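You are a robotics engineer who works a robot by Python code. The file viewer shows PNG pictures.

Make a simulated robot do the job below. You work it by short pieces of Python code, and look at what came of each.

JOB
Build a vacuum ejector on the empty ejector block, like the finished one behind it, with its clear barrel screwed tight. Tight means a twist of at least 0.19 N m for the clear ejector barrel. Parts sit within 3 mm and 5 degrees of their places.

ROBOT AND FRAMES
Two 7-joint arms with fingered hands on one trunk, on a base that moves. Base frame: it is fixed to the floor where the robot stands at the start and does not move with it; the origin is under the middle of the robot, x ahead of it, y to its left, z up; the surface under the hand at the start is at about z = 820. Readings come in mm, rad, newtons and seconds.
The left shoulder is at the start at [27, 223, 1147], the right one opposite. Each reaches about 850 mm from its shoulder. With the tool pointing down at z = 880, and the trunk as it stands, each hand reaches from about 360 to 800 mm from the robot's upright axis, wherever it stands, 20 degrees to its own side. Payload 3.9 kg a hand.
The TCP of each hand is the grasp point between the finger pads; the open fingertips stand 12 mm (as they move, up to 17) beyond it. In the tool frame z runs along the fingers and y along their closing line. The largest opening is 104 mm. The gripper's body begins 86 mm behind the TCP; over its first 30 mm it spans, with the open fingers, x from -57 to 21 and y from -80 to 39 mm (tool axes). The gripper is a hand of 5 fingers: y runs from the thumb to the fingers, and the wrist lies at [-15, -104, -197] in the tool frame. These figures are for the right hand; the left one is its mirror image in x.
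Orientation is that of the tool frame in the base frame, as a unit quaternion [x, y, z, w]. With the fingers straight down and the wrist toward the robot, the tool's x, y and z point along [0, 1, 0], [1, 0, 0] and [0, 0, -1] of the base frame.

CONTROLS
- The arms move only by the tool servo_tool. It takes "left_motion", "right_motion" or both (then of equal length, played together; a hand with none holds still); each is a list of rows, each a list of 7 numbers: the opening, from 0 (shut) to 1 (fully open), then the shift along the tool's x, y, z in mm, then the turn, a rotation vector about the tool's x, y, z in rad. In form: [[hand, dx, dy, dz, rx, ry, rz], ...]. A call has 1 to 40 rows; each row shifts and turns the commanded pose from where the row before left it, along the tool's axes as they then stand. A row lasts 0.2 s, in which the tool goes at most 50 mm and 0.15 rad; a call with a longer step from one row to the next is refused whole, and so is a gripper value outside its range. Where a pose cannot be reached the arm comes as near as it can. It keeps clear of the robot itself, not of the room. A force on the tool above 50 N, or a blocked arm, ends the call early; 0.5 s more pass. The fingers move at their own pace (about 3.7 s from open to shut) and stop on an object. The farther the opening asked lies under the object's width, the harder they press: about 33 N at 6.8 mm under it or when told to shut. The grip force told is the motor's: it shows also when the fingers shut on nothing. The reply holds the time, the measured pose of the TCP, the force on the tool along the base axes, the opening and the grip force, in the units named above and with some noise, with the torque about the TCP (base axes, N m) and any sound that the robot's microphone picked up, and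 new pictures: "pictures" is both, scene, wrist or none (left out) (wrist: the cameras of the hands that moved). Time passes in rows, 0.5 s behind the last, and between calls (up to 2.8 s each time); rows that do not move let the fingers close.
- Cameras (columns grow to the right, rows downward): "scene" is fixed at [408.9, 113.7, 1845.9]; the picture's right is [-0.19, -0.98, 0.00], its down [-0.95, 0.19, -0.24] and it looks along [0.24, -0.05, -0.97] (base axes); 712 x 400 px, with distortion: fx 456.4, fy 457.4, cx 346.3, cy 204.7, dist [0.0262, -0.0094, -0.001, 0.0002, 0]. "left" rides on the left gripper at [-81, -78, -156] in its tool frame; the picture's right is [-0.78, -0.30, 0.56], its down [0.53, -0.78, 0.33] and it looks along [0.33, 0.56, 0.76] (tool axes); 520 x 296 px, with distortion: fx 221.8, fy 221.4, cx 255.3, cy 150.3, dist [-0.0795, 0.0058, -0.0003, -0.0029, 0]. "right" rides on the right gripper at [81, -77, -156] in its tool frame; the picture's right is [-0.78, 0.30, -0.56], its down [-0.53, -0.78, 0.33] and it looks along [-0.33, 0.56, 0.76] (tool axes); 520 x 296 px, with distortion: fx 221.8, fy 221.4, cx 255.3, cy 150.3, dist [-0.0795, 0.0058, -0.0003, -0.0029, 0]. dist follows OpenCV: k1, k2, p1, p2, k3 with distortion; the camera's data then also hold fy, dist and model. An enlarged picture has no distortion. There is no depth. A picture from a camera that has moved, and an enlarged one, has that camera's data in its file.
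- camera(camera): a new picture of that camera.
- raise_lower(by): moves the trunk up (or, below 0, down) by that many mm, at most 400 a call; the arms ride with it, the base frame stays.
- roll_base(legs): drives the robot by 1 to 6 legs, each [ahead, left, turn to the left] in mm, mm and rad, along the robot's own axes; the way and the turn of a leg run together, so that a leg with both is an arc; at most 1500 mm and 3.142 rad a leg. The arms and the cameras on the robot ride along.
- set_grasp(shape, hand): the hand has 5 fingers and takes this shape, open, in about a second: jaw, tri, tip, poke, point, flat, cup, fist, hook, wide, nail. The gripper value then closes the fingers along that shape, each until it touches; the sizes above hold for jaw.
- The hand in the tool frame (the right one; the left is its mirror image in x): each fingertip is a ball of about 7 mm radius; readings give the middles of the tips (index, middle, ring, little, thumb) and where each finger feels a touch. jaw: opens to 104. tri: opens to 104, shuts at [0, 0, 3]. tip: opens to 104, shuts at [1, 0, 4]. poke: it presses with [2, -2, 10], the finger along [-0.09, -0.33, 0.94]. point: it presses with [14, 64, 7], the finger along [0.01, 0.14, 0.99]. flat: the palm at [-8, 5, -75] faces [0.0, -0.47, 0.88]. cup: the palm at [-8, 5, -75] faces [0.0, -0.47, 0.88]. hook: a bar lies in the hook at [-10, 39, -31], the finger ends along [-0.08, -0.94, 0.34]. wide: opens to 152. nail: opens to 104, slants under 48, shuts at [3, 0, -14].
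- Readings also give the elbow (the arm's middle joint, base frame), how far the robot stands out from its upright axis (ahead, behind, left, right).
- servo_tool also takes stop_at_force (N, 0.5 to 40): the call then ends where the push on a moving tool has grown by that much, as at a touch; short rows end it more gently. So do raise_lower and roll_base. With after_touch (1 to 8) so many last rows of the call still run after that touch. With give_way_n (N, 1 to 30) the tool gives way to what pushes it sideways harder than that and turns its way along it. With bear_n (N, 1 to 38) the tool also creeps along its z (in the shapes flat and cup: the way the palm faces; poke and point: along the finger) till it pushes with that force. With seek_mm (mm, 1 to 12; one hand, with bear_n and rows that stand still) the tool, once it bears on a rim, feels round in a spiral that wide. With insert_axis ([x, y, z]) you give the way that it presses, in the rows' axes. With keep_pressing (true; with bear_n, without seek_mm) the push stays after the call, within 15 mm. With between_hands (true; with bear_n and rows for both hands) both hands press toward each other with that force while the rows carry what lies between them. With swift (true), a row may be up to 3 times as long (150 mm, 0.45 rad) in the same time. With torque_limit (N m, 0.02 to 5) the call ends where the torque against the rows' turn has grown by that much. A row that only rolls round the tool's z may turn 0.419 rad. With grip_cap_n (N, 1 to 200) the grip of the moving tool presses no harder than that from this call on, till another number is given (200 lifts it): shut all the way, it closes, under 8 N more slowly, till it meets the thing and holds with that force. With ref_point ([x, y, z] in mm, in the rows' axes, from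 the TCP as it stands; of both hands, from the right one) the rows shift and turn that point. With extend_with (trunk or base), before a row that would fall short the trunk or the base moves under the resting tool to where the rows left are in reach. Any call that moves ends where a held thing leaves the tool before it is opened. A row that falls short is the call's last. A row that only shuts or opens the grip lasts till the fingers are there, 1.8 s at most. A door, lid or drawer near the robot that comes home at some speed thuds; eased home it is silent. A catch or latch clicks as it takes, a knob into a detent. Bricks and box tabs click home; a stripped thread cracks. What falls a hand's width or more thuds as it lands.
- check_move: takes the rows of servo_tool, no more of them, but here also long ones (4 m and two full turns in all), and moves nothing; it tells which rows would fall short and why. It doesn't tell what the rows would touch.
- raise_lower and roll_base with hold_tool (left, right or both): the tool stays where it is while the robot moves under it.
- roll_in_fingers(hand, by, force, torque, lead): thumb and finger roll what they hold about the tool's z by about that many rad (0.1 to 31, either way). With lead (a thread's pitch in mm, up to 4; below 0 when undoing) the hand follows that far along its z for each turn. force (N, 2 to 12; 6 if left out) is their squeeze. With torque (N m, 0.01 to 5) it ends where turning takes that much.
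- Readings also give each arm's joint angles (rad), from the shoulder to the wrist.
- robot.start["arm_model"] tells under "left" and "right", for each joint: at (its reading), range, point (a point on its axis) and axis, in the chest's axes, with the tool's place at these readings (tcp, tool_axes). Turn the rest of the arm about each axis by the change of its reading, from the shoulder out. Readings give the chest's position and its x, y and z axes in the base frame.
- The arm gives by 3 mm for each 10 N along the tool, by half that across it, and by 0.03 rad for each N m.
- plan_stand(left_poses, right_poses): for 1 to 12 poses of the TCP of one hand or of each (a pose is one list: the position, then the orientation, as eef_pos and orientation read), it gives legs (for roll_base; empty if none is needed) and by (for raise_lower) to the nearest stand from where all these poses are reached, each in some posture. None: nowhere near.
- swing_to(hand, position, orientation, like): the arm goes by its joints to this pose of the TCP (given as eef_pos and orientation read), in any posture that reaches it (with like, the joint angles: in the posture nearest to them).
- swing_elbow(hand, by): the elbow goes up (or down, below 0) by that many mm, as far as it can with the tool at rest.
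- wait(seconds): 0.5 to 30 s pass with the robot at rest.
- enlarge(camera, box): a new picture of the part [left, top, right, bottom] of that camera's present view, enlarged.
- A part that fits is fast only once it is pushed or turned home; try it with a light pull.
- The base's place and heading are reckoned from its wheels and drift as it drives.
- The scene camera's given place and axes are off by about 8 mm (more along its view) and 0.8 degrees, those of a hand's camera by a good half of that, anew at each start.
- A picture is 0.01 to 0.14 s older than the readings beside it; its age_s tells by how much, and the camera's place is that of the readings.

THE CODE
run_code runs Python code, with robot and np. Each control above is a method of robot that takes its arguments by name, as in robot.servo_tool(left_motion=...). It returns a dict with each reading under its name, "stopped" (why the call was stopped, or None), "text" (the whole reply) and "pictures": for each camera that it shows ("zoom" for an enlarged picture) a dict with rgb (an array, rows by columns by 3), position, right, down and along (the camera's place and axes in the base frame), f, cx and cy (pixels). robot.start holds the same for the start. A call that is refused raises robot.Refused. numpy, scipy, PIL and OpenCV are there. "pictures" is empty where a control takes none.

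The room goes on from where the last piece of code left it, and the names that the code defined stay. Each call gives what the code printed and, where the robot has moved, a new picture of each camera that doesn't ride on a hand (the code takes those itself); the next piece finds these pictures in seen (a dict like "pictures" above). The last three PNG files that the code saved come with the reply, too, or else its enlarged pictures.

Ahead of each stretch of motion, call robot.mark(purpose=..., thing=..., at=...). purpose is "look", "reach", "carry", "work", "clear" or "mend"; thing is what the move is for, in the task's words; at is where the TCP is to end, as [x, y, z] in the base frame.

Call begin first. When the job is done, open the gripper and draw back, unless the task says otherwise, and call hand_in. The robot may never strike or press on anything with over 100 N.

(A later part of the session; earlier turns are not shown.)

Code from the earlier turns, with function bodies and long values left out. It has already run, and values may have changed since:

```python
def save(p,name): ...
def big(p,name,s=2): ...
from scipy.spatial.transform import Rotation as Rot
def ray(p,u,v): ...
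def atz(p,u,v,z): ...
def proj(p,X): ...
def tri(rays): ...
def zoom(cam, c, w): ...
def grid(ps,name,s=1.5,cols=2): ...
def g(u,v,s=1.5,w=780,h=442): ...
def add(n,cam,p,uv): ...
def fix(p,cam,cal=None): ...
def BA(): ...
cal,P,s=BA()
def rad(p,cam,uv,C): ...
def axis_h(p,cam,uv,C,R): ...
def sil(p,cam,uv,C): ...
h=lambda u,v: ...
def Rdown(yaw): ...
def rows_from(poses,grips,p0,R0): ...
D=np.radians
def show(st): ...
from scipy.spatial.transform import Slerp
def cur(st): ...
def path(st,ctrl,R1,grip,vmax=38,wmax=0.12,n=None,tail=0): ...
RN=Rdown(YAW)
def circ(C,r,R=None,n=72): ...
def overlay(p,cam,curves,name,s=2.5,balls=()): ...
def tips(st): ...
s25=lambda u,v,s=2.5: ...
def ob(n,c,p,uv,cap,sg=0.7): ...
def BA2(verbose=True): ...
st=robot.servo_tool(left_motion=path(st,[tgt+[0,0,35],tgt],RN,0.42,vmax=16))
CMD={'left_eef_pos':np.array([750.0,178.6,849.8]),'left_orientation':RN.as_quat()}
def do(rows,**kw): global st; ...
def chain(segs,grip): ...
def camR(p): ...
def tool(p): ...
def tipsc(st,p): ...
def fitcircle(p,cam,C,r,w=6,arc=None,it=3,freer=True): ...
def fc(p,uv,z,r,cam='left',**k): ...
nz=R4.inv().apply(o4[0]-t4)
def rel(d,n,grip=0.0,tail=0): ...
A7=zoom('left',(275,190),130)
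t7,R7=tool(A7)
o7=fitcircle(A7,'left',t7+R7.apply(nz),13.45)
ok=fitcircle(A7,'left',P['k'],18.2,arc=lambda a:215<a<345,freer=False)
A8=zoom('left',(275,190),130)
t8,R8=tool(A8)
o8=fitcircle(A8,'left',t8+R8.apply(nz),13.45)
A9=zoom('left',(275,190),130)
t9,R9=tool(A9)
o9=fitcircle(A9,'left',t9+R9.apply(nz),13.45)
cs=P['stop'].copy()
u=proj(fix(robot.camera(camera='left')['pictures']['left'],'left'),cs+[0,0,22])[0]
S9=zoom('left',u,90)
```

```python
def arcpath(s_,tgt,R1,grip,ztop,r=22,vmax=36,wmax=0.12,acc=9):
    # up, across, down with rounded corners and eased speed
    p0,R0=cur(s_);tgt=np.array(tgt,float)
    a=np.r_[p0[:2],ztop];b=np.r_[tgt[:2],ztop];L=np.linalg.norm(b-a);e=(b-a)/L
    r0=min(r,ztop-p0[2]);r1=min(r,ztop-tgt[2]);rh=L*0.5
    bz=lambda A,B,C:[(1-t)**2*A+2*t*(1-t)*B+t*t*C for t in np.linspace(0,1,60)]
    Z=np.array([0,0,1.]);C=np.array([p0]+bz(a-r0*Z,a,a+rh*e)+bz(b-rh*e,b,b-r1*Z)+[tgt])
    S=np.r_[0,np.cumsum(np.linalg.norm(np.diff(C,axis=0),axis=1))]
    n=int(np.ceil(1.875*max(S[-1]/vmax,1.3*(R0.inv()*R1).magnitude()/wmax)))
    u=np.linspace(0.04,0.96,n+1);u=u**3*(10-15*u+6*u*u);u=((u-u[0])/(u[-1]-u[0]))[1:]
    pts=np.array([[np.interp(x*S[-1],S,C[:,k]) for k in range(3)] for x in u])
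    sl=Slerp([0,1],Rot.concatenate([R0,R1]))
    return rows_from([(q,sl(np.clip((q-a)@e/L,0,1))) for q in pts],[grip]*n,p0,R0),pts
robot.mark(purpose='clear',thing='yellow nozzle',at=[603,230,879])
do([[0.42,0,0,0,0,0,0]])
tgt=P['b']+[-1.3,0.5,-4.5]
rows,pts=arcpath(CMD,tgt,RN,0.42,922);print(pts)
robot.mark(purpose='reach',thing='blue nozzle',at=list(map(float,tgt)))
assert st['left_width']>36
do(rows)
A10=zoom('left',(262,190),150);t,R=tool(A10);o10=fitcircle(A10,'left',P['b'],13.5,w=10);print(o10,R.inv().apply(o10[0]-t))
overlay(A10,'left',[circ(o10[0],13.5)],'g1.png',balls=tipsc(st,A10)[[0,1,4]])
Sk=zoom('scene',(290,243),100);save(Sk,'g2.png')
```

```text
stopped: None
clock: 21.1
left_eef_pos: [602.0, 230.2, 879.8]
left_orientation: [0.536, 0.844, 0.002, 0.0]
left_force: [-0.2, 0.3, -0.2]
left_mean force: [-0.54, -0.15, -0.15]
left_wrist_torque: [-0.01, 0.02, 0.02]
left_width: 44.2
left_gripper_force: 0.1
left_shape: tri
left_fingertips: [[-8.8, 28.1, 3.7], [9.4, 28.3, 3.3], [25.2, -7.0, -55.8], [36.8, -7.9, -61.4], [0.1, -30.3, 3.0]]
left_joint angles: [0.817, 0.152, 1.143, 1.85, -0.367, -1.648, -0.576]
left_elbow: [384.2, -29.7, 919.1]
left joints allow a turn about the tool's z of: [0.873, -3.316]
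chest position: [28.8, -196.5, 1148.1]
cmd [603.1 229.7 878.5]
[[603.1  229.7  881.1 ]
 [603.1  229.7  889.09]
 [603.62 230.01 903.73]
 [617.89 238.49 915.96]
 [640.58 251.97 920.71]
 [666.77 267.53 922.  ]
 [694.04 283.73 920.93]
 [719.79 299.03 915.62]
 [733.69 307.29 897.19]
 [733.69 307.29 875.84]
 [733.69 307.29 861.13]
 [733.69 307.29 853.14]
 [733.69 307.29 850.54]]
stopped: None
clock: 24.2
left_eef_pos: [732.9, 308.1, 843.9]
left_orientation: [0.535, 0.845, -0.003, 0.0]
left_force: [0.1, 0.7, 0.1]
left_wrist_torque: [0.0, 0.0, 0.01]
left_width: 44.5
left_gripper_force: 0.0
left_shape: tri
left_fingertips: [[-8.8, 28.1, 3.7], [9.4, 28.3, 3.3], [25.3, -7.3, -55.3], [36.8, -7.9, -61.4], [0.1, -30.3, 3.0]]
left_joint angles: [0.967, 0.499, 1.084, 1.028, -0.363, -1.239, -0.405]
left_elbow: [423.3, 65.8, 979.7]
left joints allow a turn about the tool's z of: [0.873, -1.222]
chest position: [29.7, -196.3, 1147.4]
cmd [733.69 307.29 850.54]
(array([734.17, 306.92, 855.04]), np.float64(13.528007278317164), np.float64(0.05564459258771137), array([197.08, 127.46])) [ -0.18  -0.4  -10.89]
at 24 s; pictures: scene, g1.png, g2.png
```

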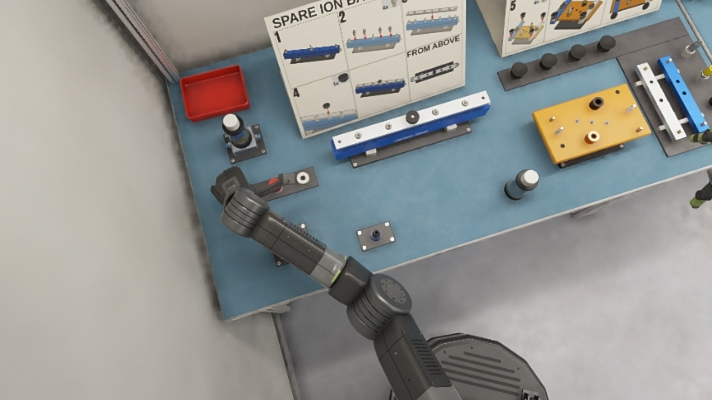

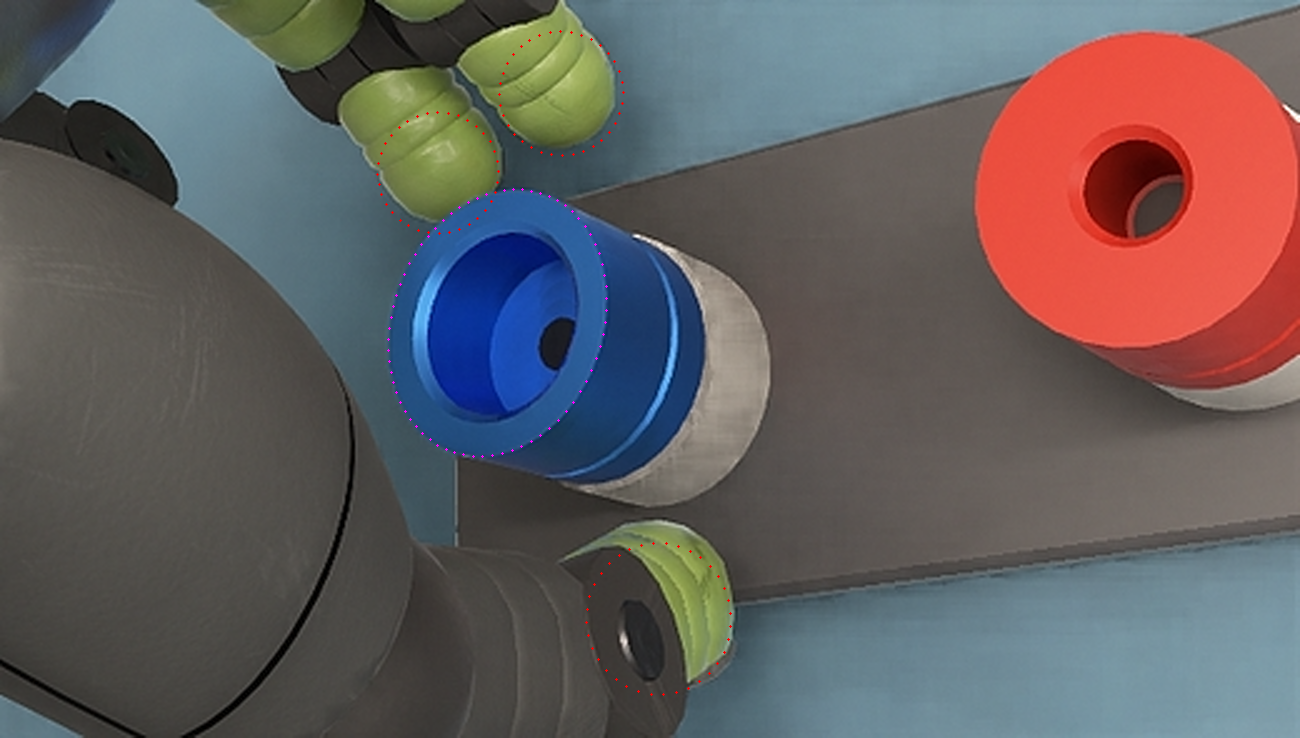

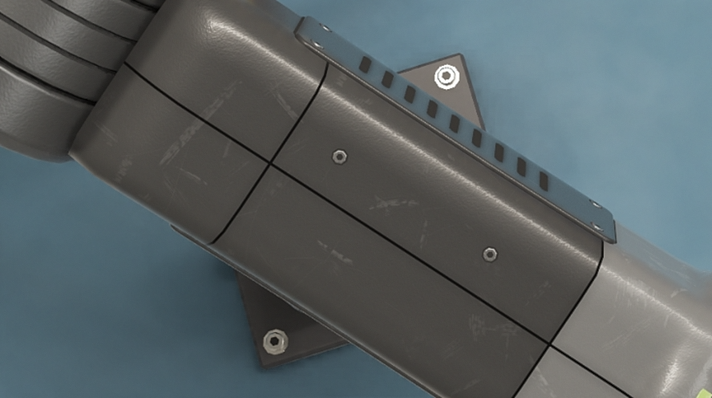

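```python
CMD['left_eef_pos']=np.array([733.3,307.8,844.2]);CMD['left_orientation']=RN.as_quat()
do(rel([0,0,6],1,grip=0.33)+[[0,0,0,0,0,0,0]]*2)
A11=zoom('left',(262,190),150);t,R=tool(A11);o11=fitcircle(A11,'left',P['b'],13.5,w=10);nzb=R.inv().apply(o11[0]-t);print(o11,nzb)
overlay(A11,'left',[circ(o11[0],13.5),circ(o11[0]-[0,0,19],13.5)],'g1.png',balls=tipsc(st,A11)[[0,1,4]])
```

```text
stopped: None
clock: 26.5
left_eef_pos: [731.9, 308.1, 849.2]
left_orientation: [0.535, 0.845, -0.003, 0.0]
left_force: [0.3, 0.8, 0.1]
left_mean force: [-0.16, 0.37, 0.48]
left_wrist_torque: [-0.02, -0.01, 0.03]
left_width: 17.1
left_gripper_force: 20.1
left_shape: tri
left_fingertips: [[-8.8, 14.0, 3.8], [8.1, 11.8, 4.6], [25.2, -8.3, -61.2], [35.5, -8.1, -67.9], [-0.5, -20.1, 3.2]]
left_touch: [[-7.5, 10.4, 4.2], [5.4, 9.2, 4.7], -, -, [-1.6, -15.1, 2.8]]
left_joint angles: [0.976, 0.499, 1.077, 1.037, -0.368, -1.255, -0.403]
left_elbow: [422.7, 67.2, 981.5]
left joints allow a turn about the tool's z of: [0.873, -1.222]
chest position: [29.7, -196.3, 1147.4]
cmd [733.3 307.8 850.2]
(array([735.41, 305.91, 855.04]), np.float64(13.56529981358525), np.float64(0.04924126754323943), array([212.05, 130.23])) [-0.23  0.44 -4.09]
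at 27 s; pictures: scene, g1.png
```

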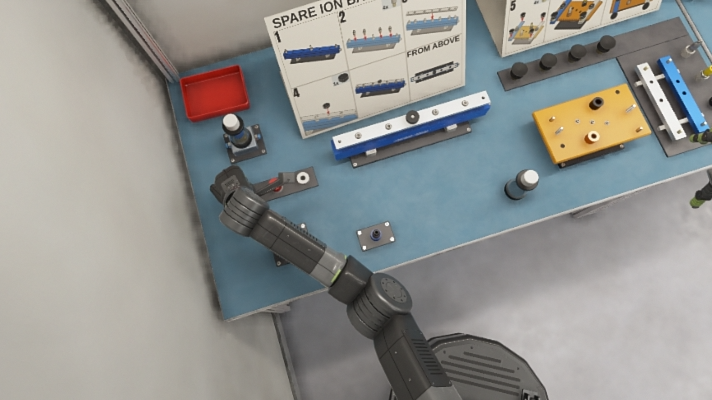

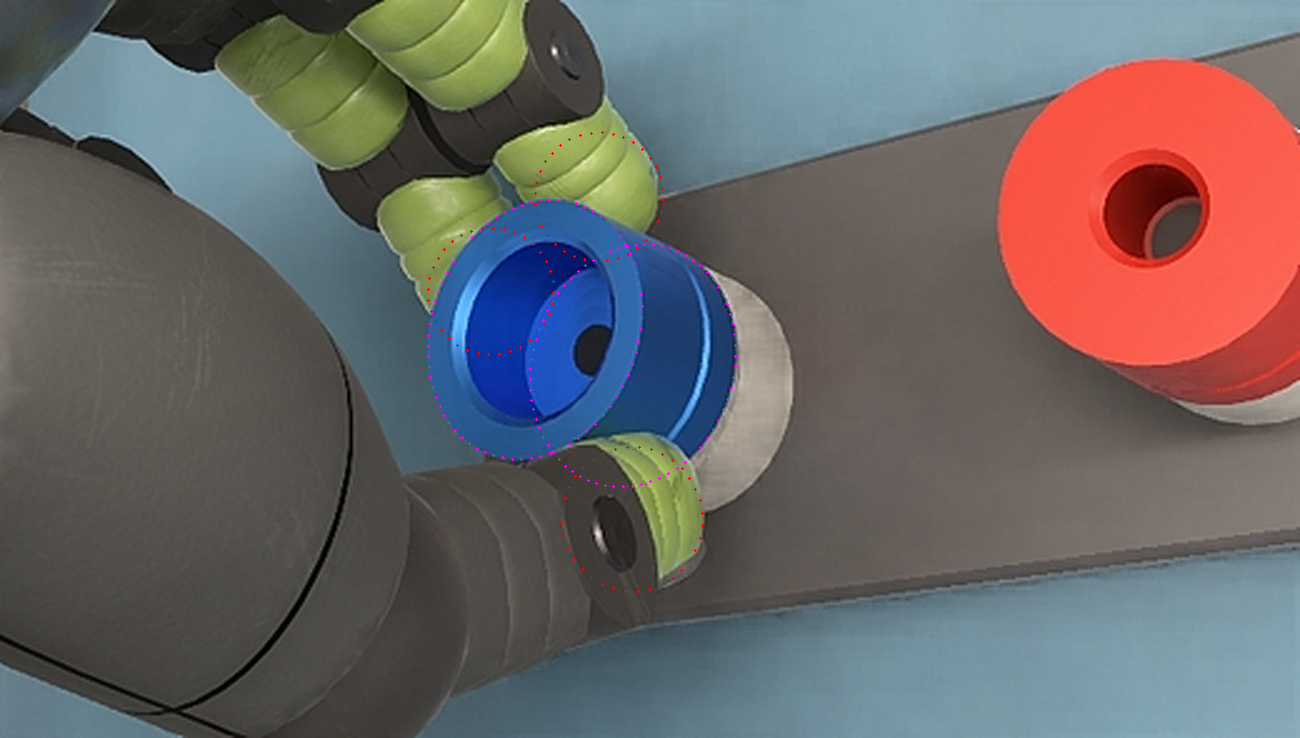

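```python
tgt=np.array([602.3,230.3,922])
rows,pts=arcpath(CMD,tgt,RN,0.0,945,r=45,vmax=32);print(pts)
robot.mark(purpose='carry',thing='blue nozzle',at=[602.3,230.3,899.5])
do(rows+[[0,0,0,0,0,0,0]])
def held(nzv,ztop,name='g1.png'):
    A=zoom('left',(275,190),130);t,R=tool(A)
    o=fitcircle(A,'left',t+R.apply(nzv),13.5,w=8)
    ob_=fitcircle(A,'left',o[0]-[0,0,19],13.5,w=4,arc=lambda a:200<a<335,freer=False)
    k=fitcircle(A,'left',np.r_[P['k'][:2],ztop],13.5,w=7,arc=lambda a:190<a<335,freer=False)
    print('tool',t,'\ntop',o,'\nbottom',ob_,'\nseat',k,'\ndelta',k[0]-o[0],k[0]-ob_[0])
    overlay(A,'left',[circ(o[0],13.5),circ(ob_[0],13.5),circ(k[0],13.5),circ(P['k'],18.2),circ(P['efr'],1)],name);return A
A12=held(nzb,883.5)
```

```text
[[733.3  307.8  852.41]
 [733.3  307.8  859.05]
 [733.3  307.8  871.29]
 [733.3  307.8  889.24]
 [731.93 306.99 912.06]
 [718.31 298.93 932.75]
 [695.32 285.33 942.44]
 [670.83 270.84 944.97]
 [647.91 257.28 944.37]
 [628.27 245.67 941.84]
 [613.42 236.88 937.05]
 [604.84 231.8  930.16]
 [602.46 230.39 924.2 ]
 [602.3  230.3  922.  ]]
stopped: None
clock: 29.7
left_eef_pos: [603.2, 229.9, 921.3]
left_orientation: [0.535, 0.845, -0.003, 0.001]
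left_force: [0.3, -0.3, -1.1]
left_wrist_torque: [-0.02, -0.01, 0.0]
left_width: 17.1
left_gripper_force: 20.3
left_shape: tri
left_fingertips: [[-8.1, 13.5, 3.9], [7.6, 12.8, 4.3], [25.0, -4.8, -64.9], [37.3, -6.3, -70.7], [-0.5, -20.1, 3.2]]
left_touch: [[-6.9, 9.7, 3.5], [6.3, 8.8, 4.7], -, -, [-0.6, -15.5, 2.7]]
left_joint angles: [0.89, 0.209, 1.082, 1.861, -0.419, -1.756, -0.576]
left_elbow: [401.7, -19.8, 936.2]
left joints allow a turn about the tool's z of: [0.698, -3.142]
chest position: [29.3, -196.8, 1147.3]
cmd [602.3 230.3 922. ]
tool [605.11 228.64 922.63] 
top (array([605.85, 228.64, 926.71]), np.float64(13.532194582844797), np.float64(0.05928771732106597), array([153.17, 127.19])) 
bottom (array([605.65, 228.67, 907.71]), 13.5, np.float64(0.05285567532664892), array([198.39, 144.78])) 
seat (array([603.37, 229.23, 883.5 ]), 13.5, np.float64(0.03294519934919826), array([245.67, 171.7 ])) 
delta [ -2.48   0.59 -43.21] [ -2.27   0.56 -24.21]
at 30 s; pictures: scene, g1.png
```

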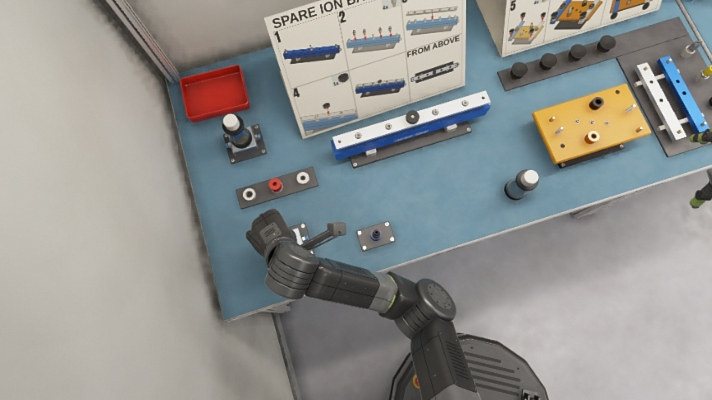

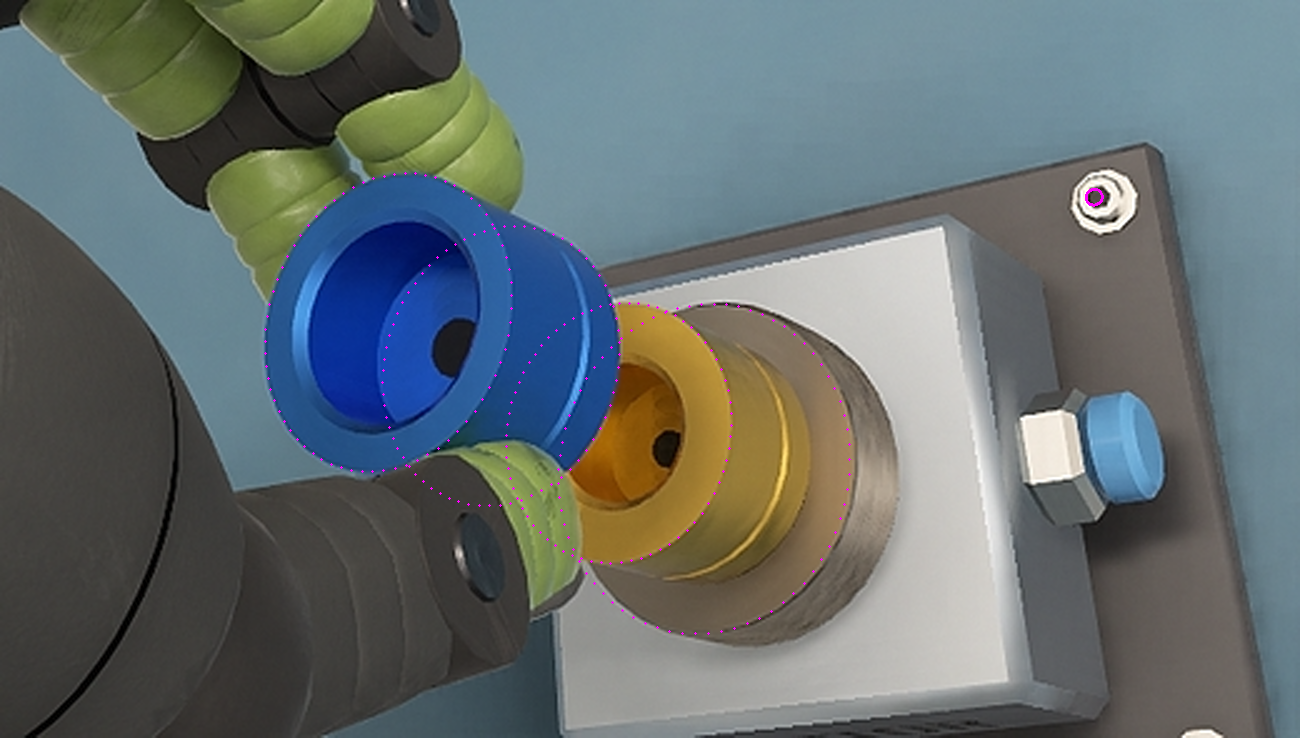

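```python
do(rel([-2.3,0.6,-8],2)+rel([0,0,-21],7),stop_at_force=9)
A13=held(nzb,883.5)
```

```text
stopped: stopped in row 9 (left hand): the force on the tool changed by as much as was asked; the commanded pose now lies on the row's line, as far along as the tool got
clock: 32.3
left_eef_pos: [599.6, 229.9, 897.3]
left_orientation: [0.536, 0.844, 0.0, 0.001]
left_force: [-0.3, 0.2, 2.5]
left_wrist_torque: [-0.01, 0.01, 0.0]
left_width: 16.3
left_gripper_force: 19.6
left_shape: tri
left_fingertips: [[-8.5, 14.0, 4.1], [7.6, 12.8, 4.3], [25.0, -4.8, -64.9], [37.3, -6.3, -70.7], [-0.6, -19.7, 3.1]]
left_touch: [[-7.1, 9.8, 3.3], [5.3, 8.9, 4.7], -, -, [-0.5, -15.3, 3.7]]
left_joint angles: [0.845, 0.178, 1.121, 1.864, -0.386, -1.703, -0.578]
left_elbow: [390.4, -26.0, 927.8]
left joints allow a turn about the tool's z of: [2.269, -3.316]
chest position: [29.3, -196.3, 1147.7]
stopped in row 9 (left hand): the force on the tool changed by as much as was asked; the commanded pose now lies on the row's line, as far along as the tool got
cmd [599.6 229.9 897.3]
tool [601.04 229.85 899.56] 
top (array([601.48, 230.22, 903.65]), np.float64(13.561007896201094), np.float64(0.05092503839998486), array([151.7 , 128.56])) 
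bottom (array([601.11, 229.82, 884.65]), 13.5, np.float64(0.10859210269138941), array([198.58, 146.96])) 
seat (array([601.39, 230.44, 883.5 ]), 13.5, np.float64(0.08724216867515544), array([199.01, 146.86])) 
delta [ -0.09   0.22 -20.15] [ 0.29  0.63 -1.15]
at 32 s; pictures: scene, g1.png
```

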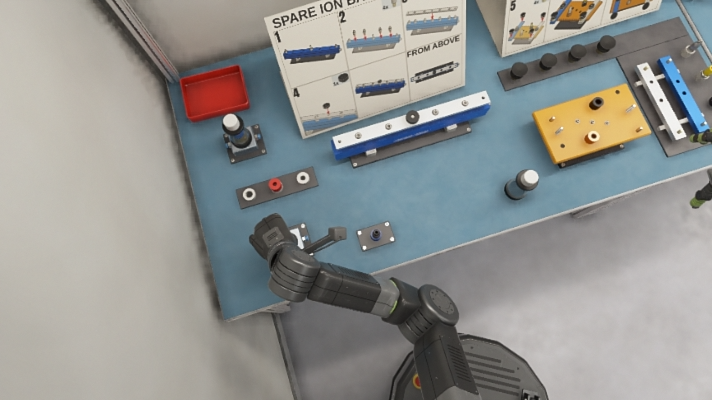

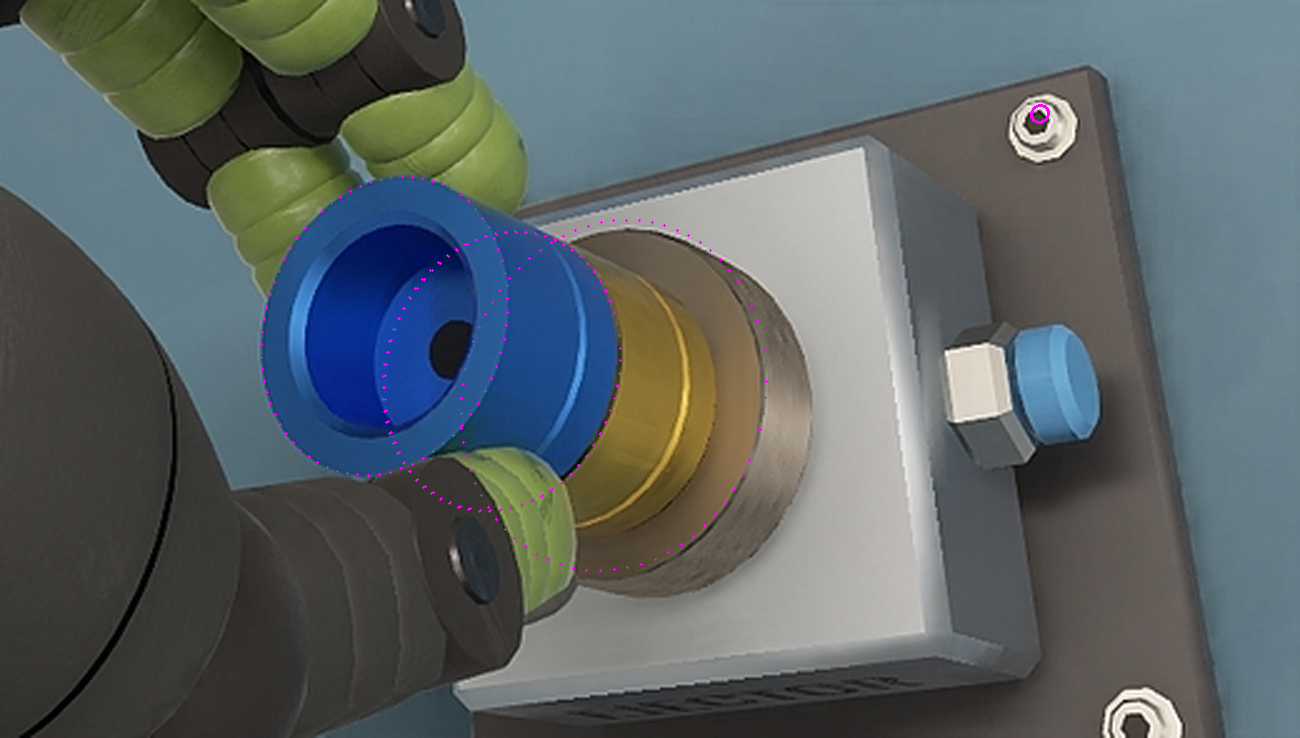

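```python
robot.mark(purpose='clear',thing='blue nozzle',at=[600,230,898])
do([[0.42,0,0,0,0,0,0]])
assert st['left_width']>36
tgt=P['r']+[-2.2,1.3,-4.5]
rows,pts=arcpath(CMD,tgt,RN,0.42,940)
robot.mark(purpose='reach',thing='red nozzle',at=list(map(float,tgt)))
do(rows)
A14=zoom('left',(262,190),150);t,R=tool(A14);o14=fitcircle(A14,'left',P['r'],13.5,w=10);print(o14,R.inv().apply(o14[0]-t))
overlay(A14,'left',[circ(o14[0],13.5)],'g1.png',balls=tipsc(st,A14)[[0,1,4]])
```

```text
stopped: None
clock: 34.0
left_eef_pos: [600.6, 229.9, 899.1]
left_orientation: [0.536, 0.844, -0.002, 0.001]
left_force: [0.0, 0.8, 0.4]
left_mean force: [-0.21, 0.17, 0.41]
left_wrist_torque: [0.05, 0.04, 0.0]
left_width: 43.8
left_gripper_force: 0.1
left_shape: tri
left_fingertips: [[-8.9, 29.4, 4.3], [8.4, 29.5, 4.1], [25.8, -6.6, -56.2], [37.5, -7.5, -62.9], [0.1, -30.2, 2.7]]
left_joint angles: [0.843, 0.178, 1.122, 1.864, -0.386, -1.705, -0.578]
left_elbow: [392.8, -23.1, 924.1]
left joints allow a turn about the tool's z of: [2.269, -3.316]
chest position: [29.6, -196.0, 1147.8]
cmd [599.6 229.9 897.3]
stopped: None
clock: 37.0
left_eef_pos: [739.8, 244.1, 849.5]
left_orientation: [0.536, 0.844, -0.002, 0.001]
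left_force: [-0.7, -0.3, 1.2]
left_wrist_torque: [0.0, -0.01, -0.02]
left_width: 43.7
left_gripper_force: 0.0
left_shape: tri
left_fingertips: [[-8.9, 29.4, 4.3], [8.4, 29.5, 4.1], [25.8, -6.6, -56.2], [37.3, -7.8, -62.3], [0.1, -30.2, 2.7]]
left_joint angles: [0.955, 0.347, 1.019, 1.196, -0.414, -1.3, -0.33]
left_elbow: [420.7, 16.6, 967.2]
left joints allow a turn about the tool's z of: [1.047, -1.396]
chest position: [29.7, -196.8, 1147.8]
cmd [739.73 243.04 850.45]
(array([740.66, 242.86, 854.95]), np.float64(13.55276296947843), np.float64(0.04710106943618442), array([215.02, 131.  ])) [-0.73  0.05 -3.62]
at 37 s; pictures: scene, g1.png
```

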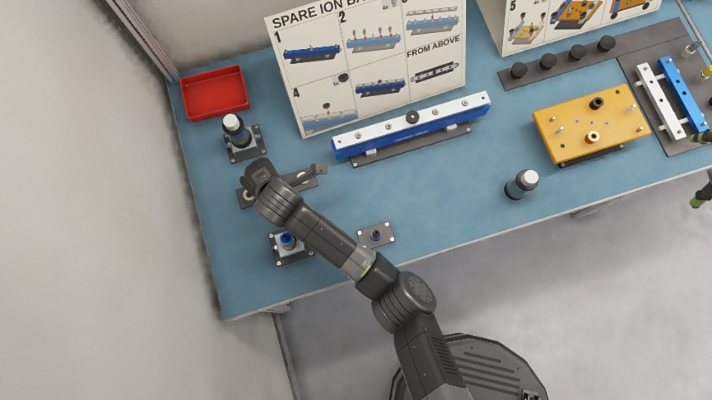

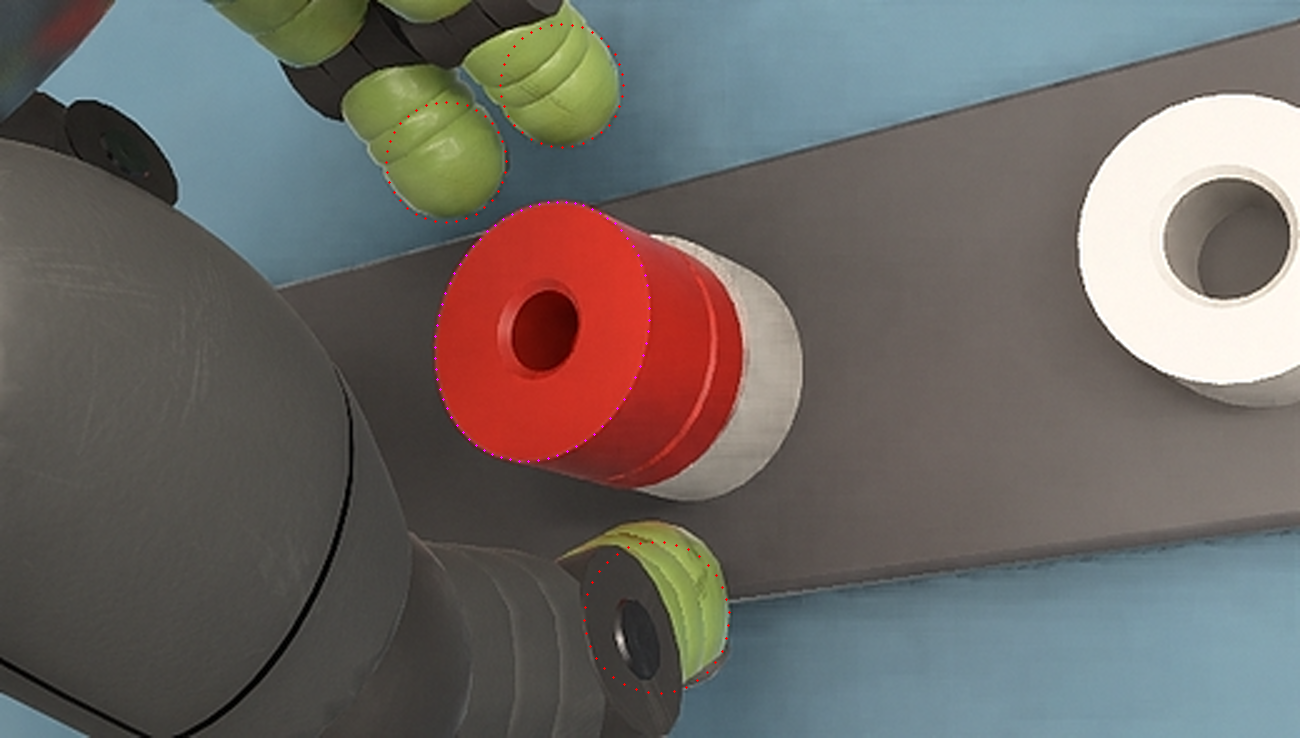

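```python
do([[0,0,0,0,0,0,0]]*2)
A15=zoom('left',(262,190),150);t,R=tool(A15);o15=fitcircle(A15,'left',o14[0],13.5,w=10);nzr=R.inv().apply(o15[0]-t);print(o15,nzr)
assert 14<st['left_width']<22
tgt=np.array([600.3,230.5,942])
rows,pts=arcpath(CMD,tgt,RN,0.0,962,r=60,vmax=32)
robot.mark(purpose='carry',thing='red nozzle',at=[600.5,230.3,919])
do(rows+[[0,0,0,0,0,0,0]])
A16=held(nzr,903.5)
```

```text
stopped: None
clock: 39.1
left_eef_pos: [739.4, 243.7, 851.2]
left_orientation: [0.536, 0.844, -0.002, 0.001]
left_force: [-0.2, 0.5, 1.4]
left_mean force: [-0.11, 0.1, 0.39]
left_wrist_torque: [-0.03, -0.02, 0.01]
left_width: 15.4
left_gripper_force: 20.0
left_shape: tri
left_fingertips: [[-9.8, 15.5, 3.6], [10.4, 11.9, 3.2], [24.4, -6.9, -61.4], [36.3, -8.0, -66.5], [1.2, -18.2, 4.2]]
left_touch: [[-8.0, 11.9, 5.2], [6.3, 9.6, 6.6], -, -, [0.0, -13.0, 4.2]]
left_joint angles: [0.956, 0.347, 1.019, 1.196, -0.414, -1.302, -0.33]
left_elbow: [420.7, 16.6, 967.2]
left joints allow a turn about the tool's z of: [1.047, -1.396]
chest position: [29.5, -197.0, 1147.8]
cmd [739.73 243.04 850.45]
(array([742.66, 242.74, 854.95]), np.float64(13.527433076314999), np.float64(0.08527279153670708), array([217.08, 122.97])) [-1.74  2.04 -3.06]
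stopped: None
clock: 42.4
left_eef_pos: [602.0, 232.4, 940.8]
left_orientation: [0.535, 0.845, -0.004, -0.003]
left_force: [-0.6, 0.2, -0.3]
left_wrist_torque: [0.02, 0.02, 0.01]
left_width: 15.1
left_gripper_force: 19.9
left_shape: tri
left_fingertips: [[-9.2, 17.1, 5.2], [10.4, 11.9, 3.2], [25.2, -3.9, -65.7], [37.4, -5.2, -71.3], [1.2, -18.2, 4.2]]
left_touch: [[-7.1, 12.1, 4.9], [5.8, 9.3, 6.0], -, -, [0.5, -13.0, 4.5]]
left_joint angles: [0.918, 0.241, 1.051, 1.864, -0.442, -1.806, -0.579]
left_elbow: [411.6, -14.6, 949.6]
left joints allow a turn about the tool's z of: [0.524, -3.142]
chest position: [29.3, -196.9, 1148.0]
cmd [600.3 230.5 942. ]
tool [603.05 230.64 942.06] 
top (array([605.51, 229.73, 945.1 ]), np.float64(13.463546590200014), np.float64(0.11080005527957848), array([159.61, 120.43])) 
bottom (array([605.17, 229.89, 926.1 ]), 13.5, np.float64(0.06860778338943962), array([203.94, 138.45])) 
seat (array([602.29, 228.72, 903.5 ]), 13.5, np.float64(0.03105981547662573), array([253.55, 166.12])) 
delta [ -3.22  -1.02 -41.6 ] [ -2.88  -1.17 -22.6 ]
at 42 s; pictures: scene, g1.png
```

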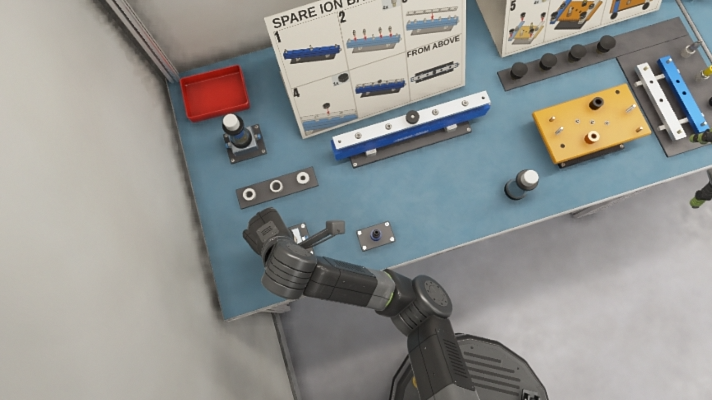

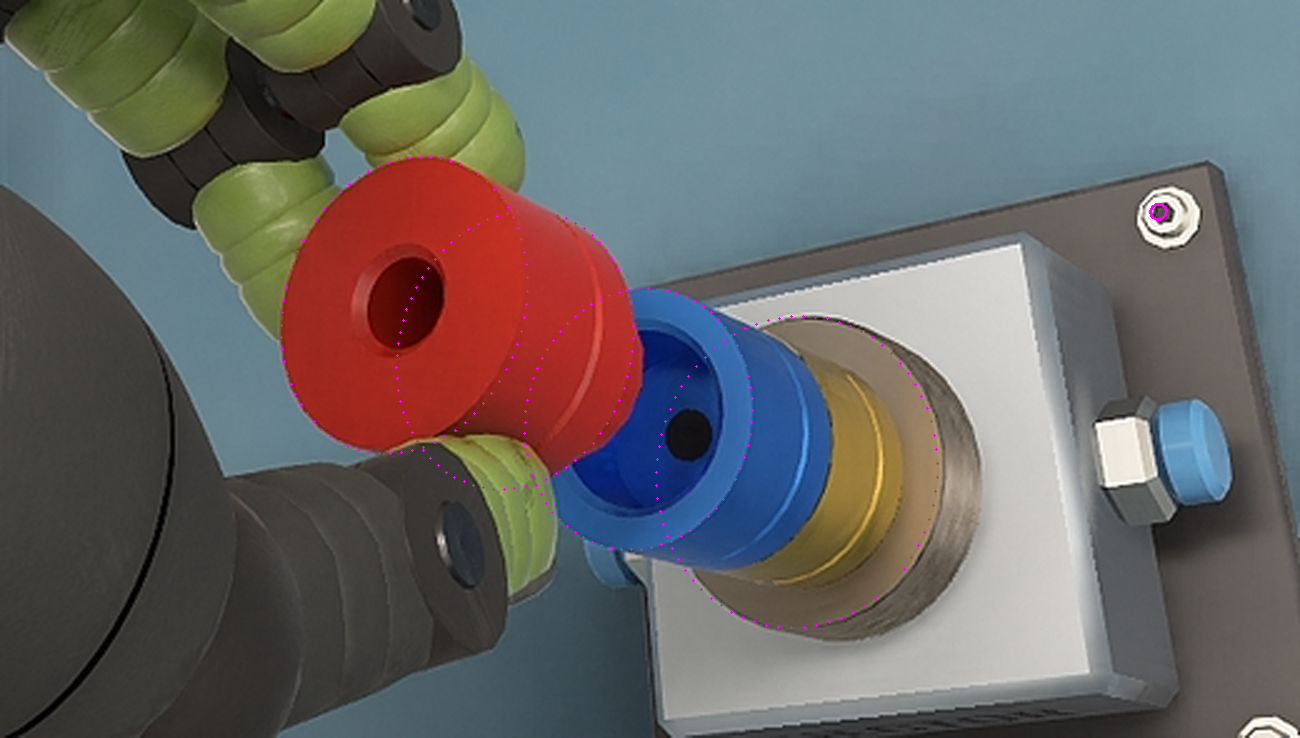

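```python
do(rel([-2.0,-0.3,-8],2))
A17=held(nzr,903.5)
```

```text
stopped: None
clock: 43.1
left_eef_pos: [598.6, 231.3, 935.7]
left_orientation: [0.535, 0.845, -0.005, -0.003]
left_force: [0.5, 0.3, 0.3]
left_wrist_torque: [0.03, 0.0, -0.01]
left_width: 15.1
left_gripper_force: 19.8
left_shape: tri
left_fingertips: [[-9.2, 17.1, 5.2], [10.4, 11.9, 3.2], [25.2, -3.9, -65.7], [37.4, -5.2, -71.3], [1.2, -18.2, 4.2]]
left_touch: [[-6.7, 12.2, 5.4], [5.7, 8.3, 6.1], -, -, [0.2, -12.4, 4.1]]
left_joint angles: [0.901, 0.229, 1.065, 1.873, -0.431, -1.796, -0.581]
left_elbow: [404.8, -16.5, 941.5]
left joints allow a turn about the tool's z of: [0.524, -3.316]
chest position: [29.2, -197.0, 1148.0]
cmd [598.3 230.2 934. ]
tool [599.87 231.52 934.31] 
top (array([602.39, 230.67, 937.35]), np.float64(13.4145114609171), np.float64(0.11270264069764746), array([159.44, 120.22])) 
bottom (array([601.99, 230.76, 918.35]), 13.5, np.float64(0.07365516534903271), array([203.96, 138.45])) 
seat (array([601.95, 230.08, 903.5 ]), 13.5, np.float64(0.052385504841929276), array([237.27, 149.84])) 
delta [ -0.44  -0.59 -33.85] [ -0.05  -0.68 -14.85]
at 43 s; pictures: scene, g1.png
```

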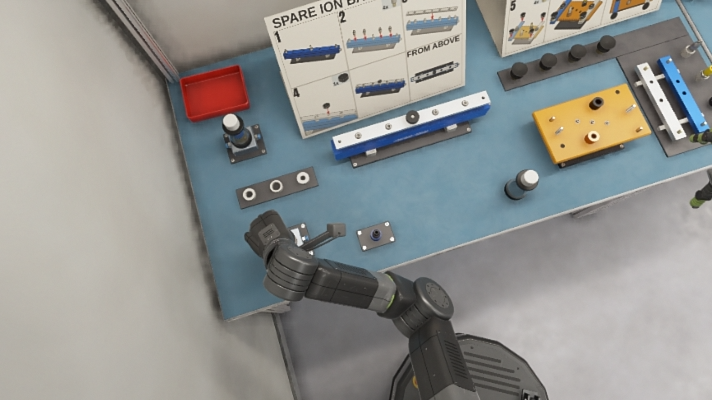

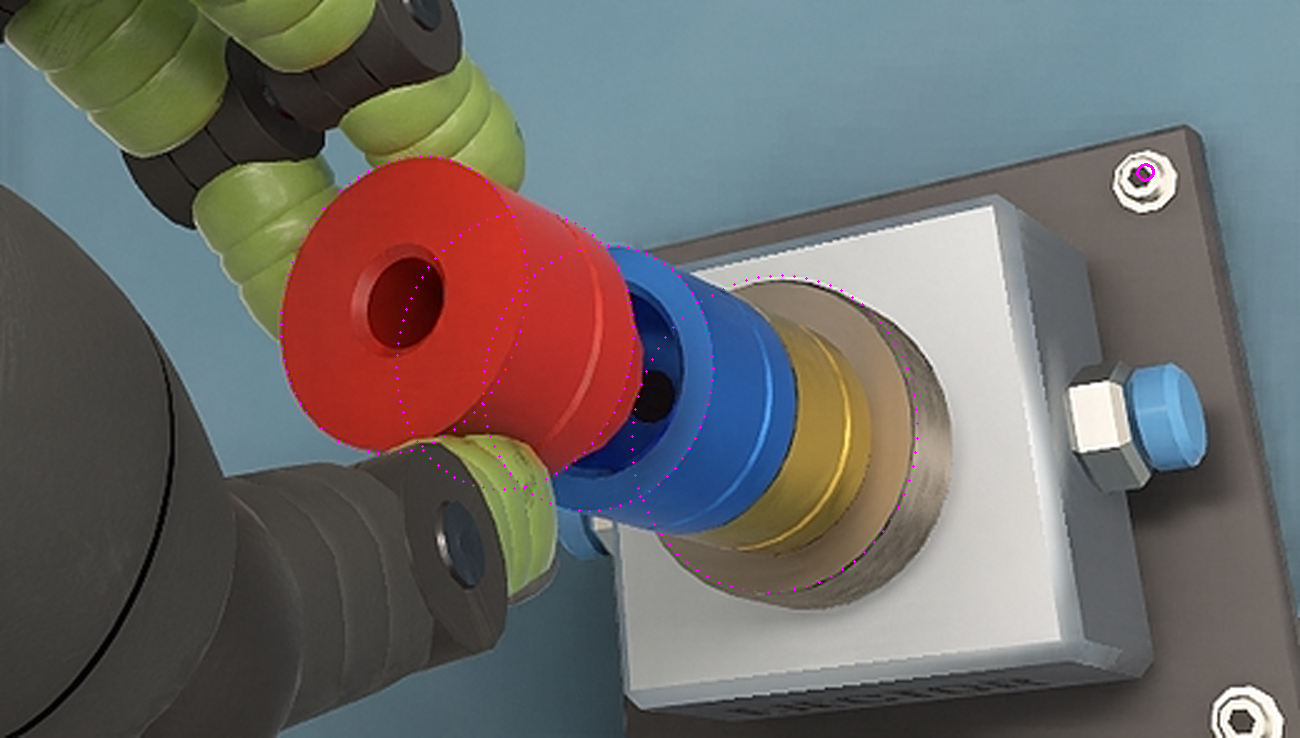

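```python
do(rel([0.1,-0.3,-2],1)+rel([0,0,-18],6),stop_at_force=9)
A18=held(nzr,903.5)
```

```text
stopped: stopped in row 7 (left hand): the force on the tool changed by as much as was asked; the commanded pose now lies on the row's line, as far along as the tool got
clock: 45.3
left_eef_pos: [599.2, 232.1, 920.9]
left_orientation: [0.535, 0.845, 0.0, -0.001]
left_force: [0.0, -0.5, 2.7]
left_wrist_torque: [0.04, -0.04, -0.01]
left_width: 15.2
left_gripper_force: 20.4
left_shape: tri
left_fingertips: [[-10.1, 15.4, 3.6], [10.4, 11.9, 3.2], [25.2, -3.9, -65.7], [37.4, -5.2, -71.3], [1.2, -18.2, 4.2]]
left_touch: [[-8.3, 11.3, 5.0], [5.6, 8.8, 6.2], -, -, [-0.6, -12.4, 3.1]]
left_joint angles: [0.873, 0.206, 1.087, 1.876, -0.41, -1.754, -0.579]
left_elbow: [400.7, -19.4, 934.4]
left joints allow a turn about the tool's z of: [2.618, -3.316]
chest position: [28.3, -197.4, 1148.1]
stopped in row 7 (left hand): the force on the tool changed by as much as was asked; the commanded pose now lies on the row's line, as far along as the tool got
cmd [599.2 232.1 920.9]
tool [600.28 230.77 920.56] 
top (array([602.55, 230.1 , 923.63]), np.float64(13.439971069881867), np.float64(0.08029860139315215), array([158.65, 121.26])) 
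bottom (array([602.37, 229.99, 904.63]), 13.5, np.float64(0.048213732670618015), array([204.23, 139.24])) 
seat (array([602.65, 230.62, 903.5 ]), 13.5, np.float64(0.058667369784834555), array([204.62, 139.21])) 
delta [  0.09   0.51 -20.13] [ 0.28  0.62 -1.13]
at 45 s; pictures: scene, g1.png
```

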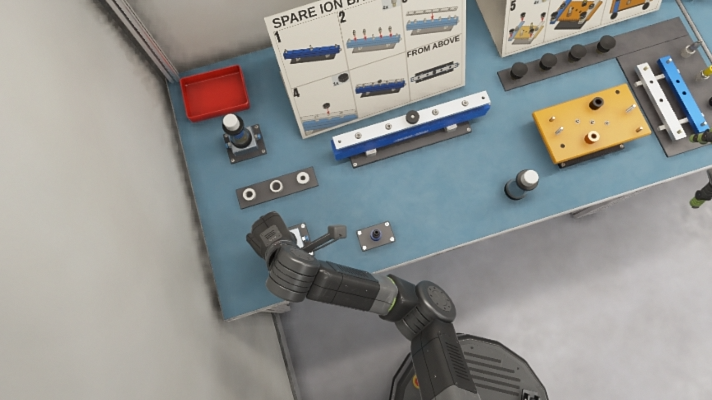

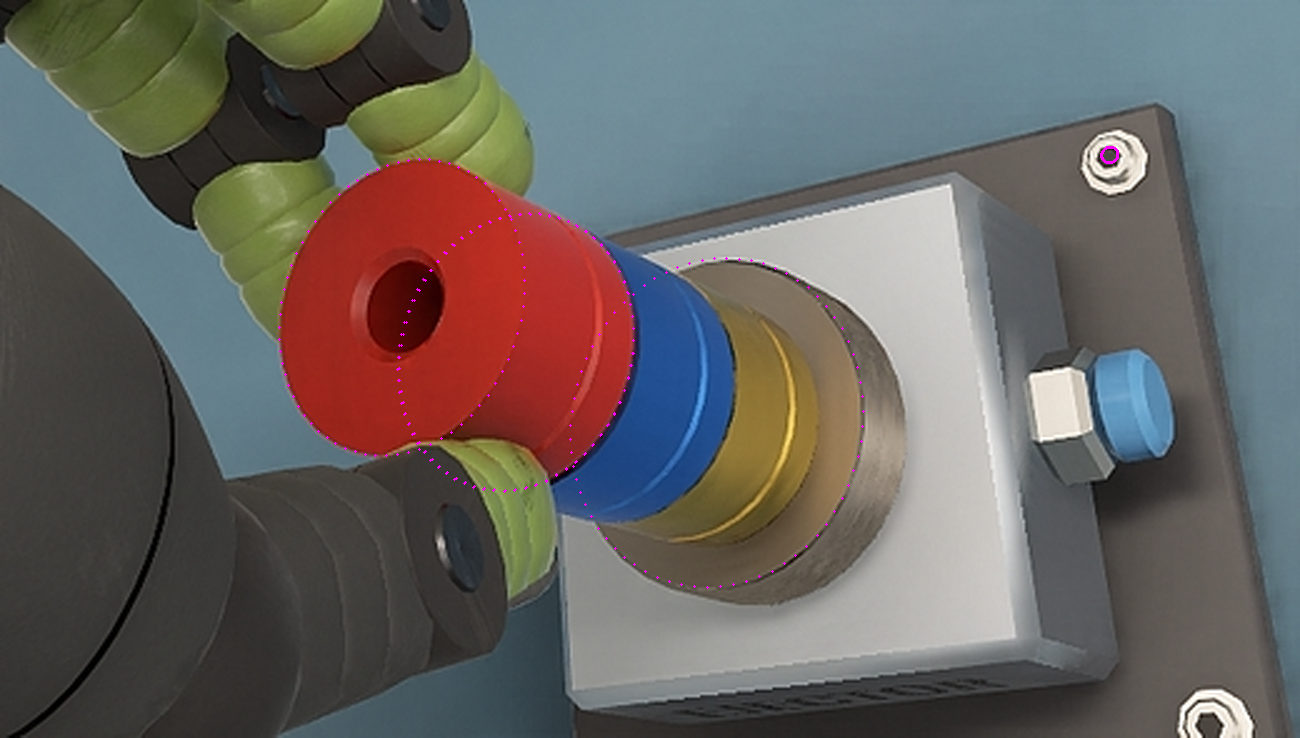

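```python
robot.mark(purpose='clear',thing='red nozzle',at=[599,232,962])
do([[0.42,0,0,0,0,0,0]])
assert st['left_width']>36
CMD['left_orientation']=RN.as_quat()
do([[0.7,0,0,-d,0,0,0] for d in (7,14,14,7)])
tgt=P['bar']+[0,0,22];RBAR=Rdown(D(-20))
robot.mark(purpose='reach',thing='clear ejector barrel',at=list(map(float,P['bar']-[0,0,6])))
st=robot.set_grasp(shape='tip',hand='left');show(st)
K1=zoom('left',(275,190),130);big(K1,'g2.png',2)
rows=path(CMD,[[610,100,985],tgt+[0,40,45],tgt],RBAR,0.48,vmax=45)
c=robot.check_move(left_motion=rows);print(len(rows),c['text'])
assert 'every row is in reach' in c['text']
do(rows+[[0.48,0,0,0,0,0,0]])
A20=zoom('left',(275,190),170);t,R=tool(A20)
overlay(A20,'left',[circ(P['bar'],14),circ(P['bar']-[0,0,102],24.8)],'g1.png',balls=tipsc(st,A20)[[0,4]])
```

```text
stopped: None
clock: 47.1
left_eef_pos: [598.0, 231.1, 919.0]
left_orientation: [0.535, 0.845, -0.001, -0.001]
left_force: [0.0, 0.2, -0.5]
left_mean force: [0.23, 0.01, 1.02]
left_wrist_torque: [0.01, 0.0, -0.01]
left_width: 43.7
left_gripper_force: 0.0
left_shape: tri
left_fingertips: [[-9.4, 28.2, 4.2], [9.4, 29.0, 4.4], [25.5, -5.9, -55.9], [36.9, -8.5, -63.3], [0.4, -29.9, 3.2]]
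left_joint angles: [0.871, 0.204, 1.087, 1.876, -0.41, -1.754, -0.578]
left_elbow: [398.7, -18.6, 933.9]
left joints allow a turn about the tool's z of: [2.618, -3.316]
chest position: [28.6, -197.1, 1148.2]
cmd [599.2 232.1 920.9]
stopped: None
clock: 48.4
left_eef_pos: [599.4, 231.0, 962.0]
left_orientation: [0.539, 0.843, -0.004, 0.0]
left_force: [-0.3, 0.0, 0.1]
left_wrist_torque: [0.03, -0.03, -0.01]
left_width: 73.3
left_gripper_force: 0.0
left_shape: tri
left_fingertips: [[-9.2, 42.7, 4.2], [9.5, 43.2, 3.4], [25.5, -8.1, -54.7], [35.9, -8.8, -61.1], [0.1, -43.6, 2.8]]
left_joint angles: [0.946, 0.267, 1.021, 1.873, -0.45, -1.859, -0.583]
left_elbow: [416.7, -3.4, 958.9]
left joints allow a turn about the tool's z of: [2.618, -3.142]
chest position: [28.6, -197.0, 1148.2]
cmd [599.2 232.1 962.9]
stopped: None
clock: 49.3
left_eef_pos: [599.4, 230.8, 961.8]
left_orientation: [0.539, 0.843, -0.004, 0.0]
left_force: [0.6, 0.5, -0.1]
left_wrist_torque: [-0.03, -0.02, -0.01]
left_width: 97.7
left_gripper_force: 0.0
left_shape: tip
left_fingertips: [[-0.4, 57.1, 3.5], [9.2, -3.1, -44.7], [25.5, -8.1, -54.7], [35.9, -8.8, -61.1], [0.1, -59.5, 2.2]]
left_joint angles: [0.944, 0.267, 1.021, 1.873, -0.45, -1.857, -0.581]
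left_elbow: [415.8, -7.3, 953.4]
chest position: [28.6, -197.1, 1148.2]
19 every row is in reach
left fingertips at the last pose, as now bent (base frame): [[687.0, -326.0, 940.0], [634.0, -296.0, 991.0], [637.0, -280.0, 998.0], [639.0, -269.0, 1005.0], [579.0, -286.0, 942.0]]
stopped: None
clock: 55.5
left_eef_pos: [633.7, -305.8, 943.8]
left_orientation: [0.818, 0.575, -0.004, -0.003]
left_force: [-0.2, -0.1, -0.6]
left_wrist_torque: [-0.02, -0.02, 0.04]
left_width: 49.2
left_gripper_force: 0.1
left_shape: tip
left_fingertips: [[-0.1, 32.1, 3.6], [8.3, -4.2, -46.6], [25.5, -8.1, -54.7], [36.2, -7.5, -62.1], [0.1, -32.8, 2.5]]
left_joint angles: [0.911, 0.131, -0.389, 1.618, 0.176, -1.773, 0.438]
left_elbow: [401.0, -73.2, 943.4]
left joints allow a turn about the tool's z of: [2.094, -1.222]
chest position: [27.2, -198.6, 1147.6]
cmd [ 634.35 -305.29  943.82]
at 56 s; pictures: scene, g2.png, g1.png
```

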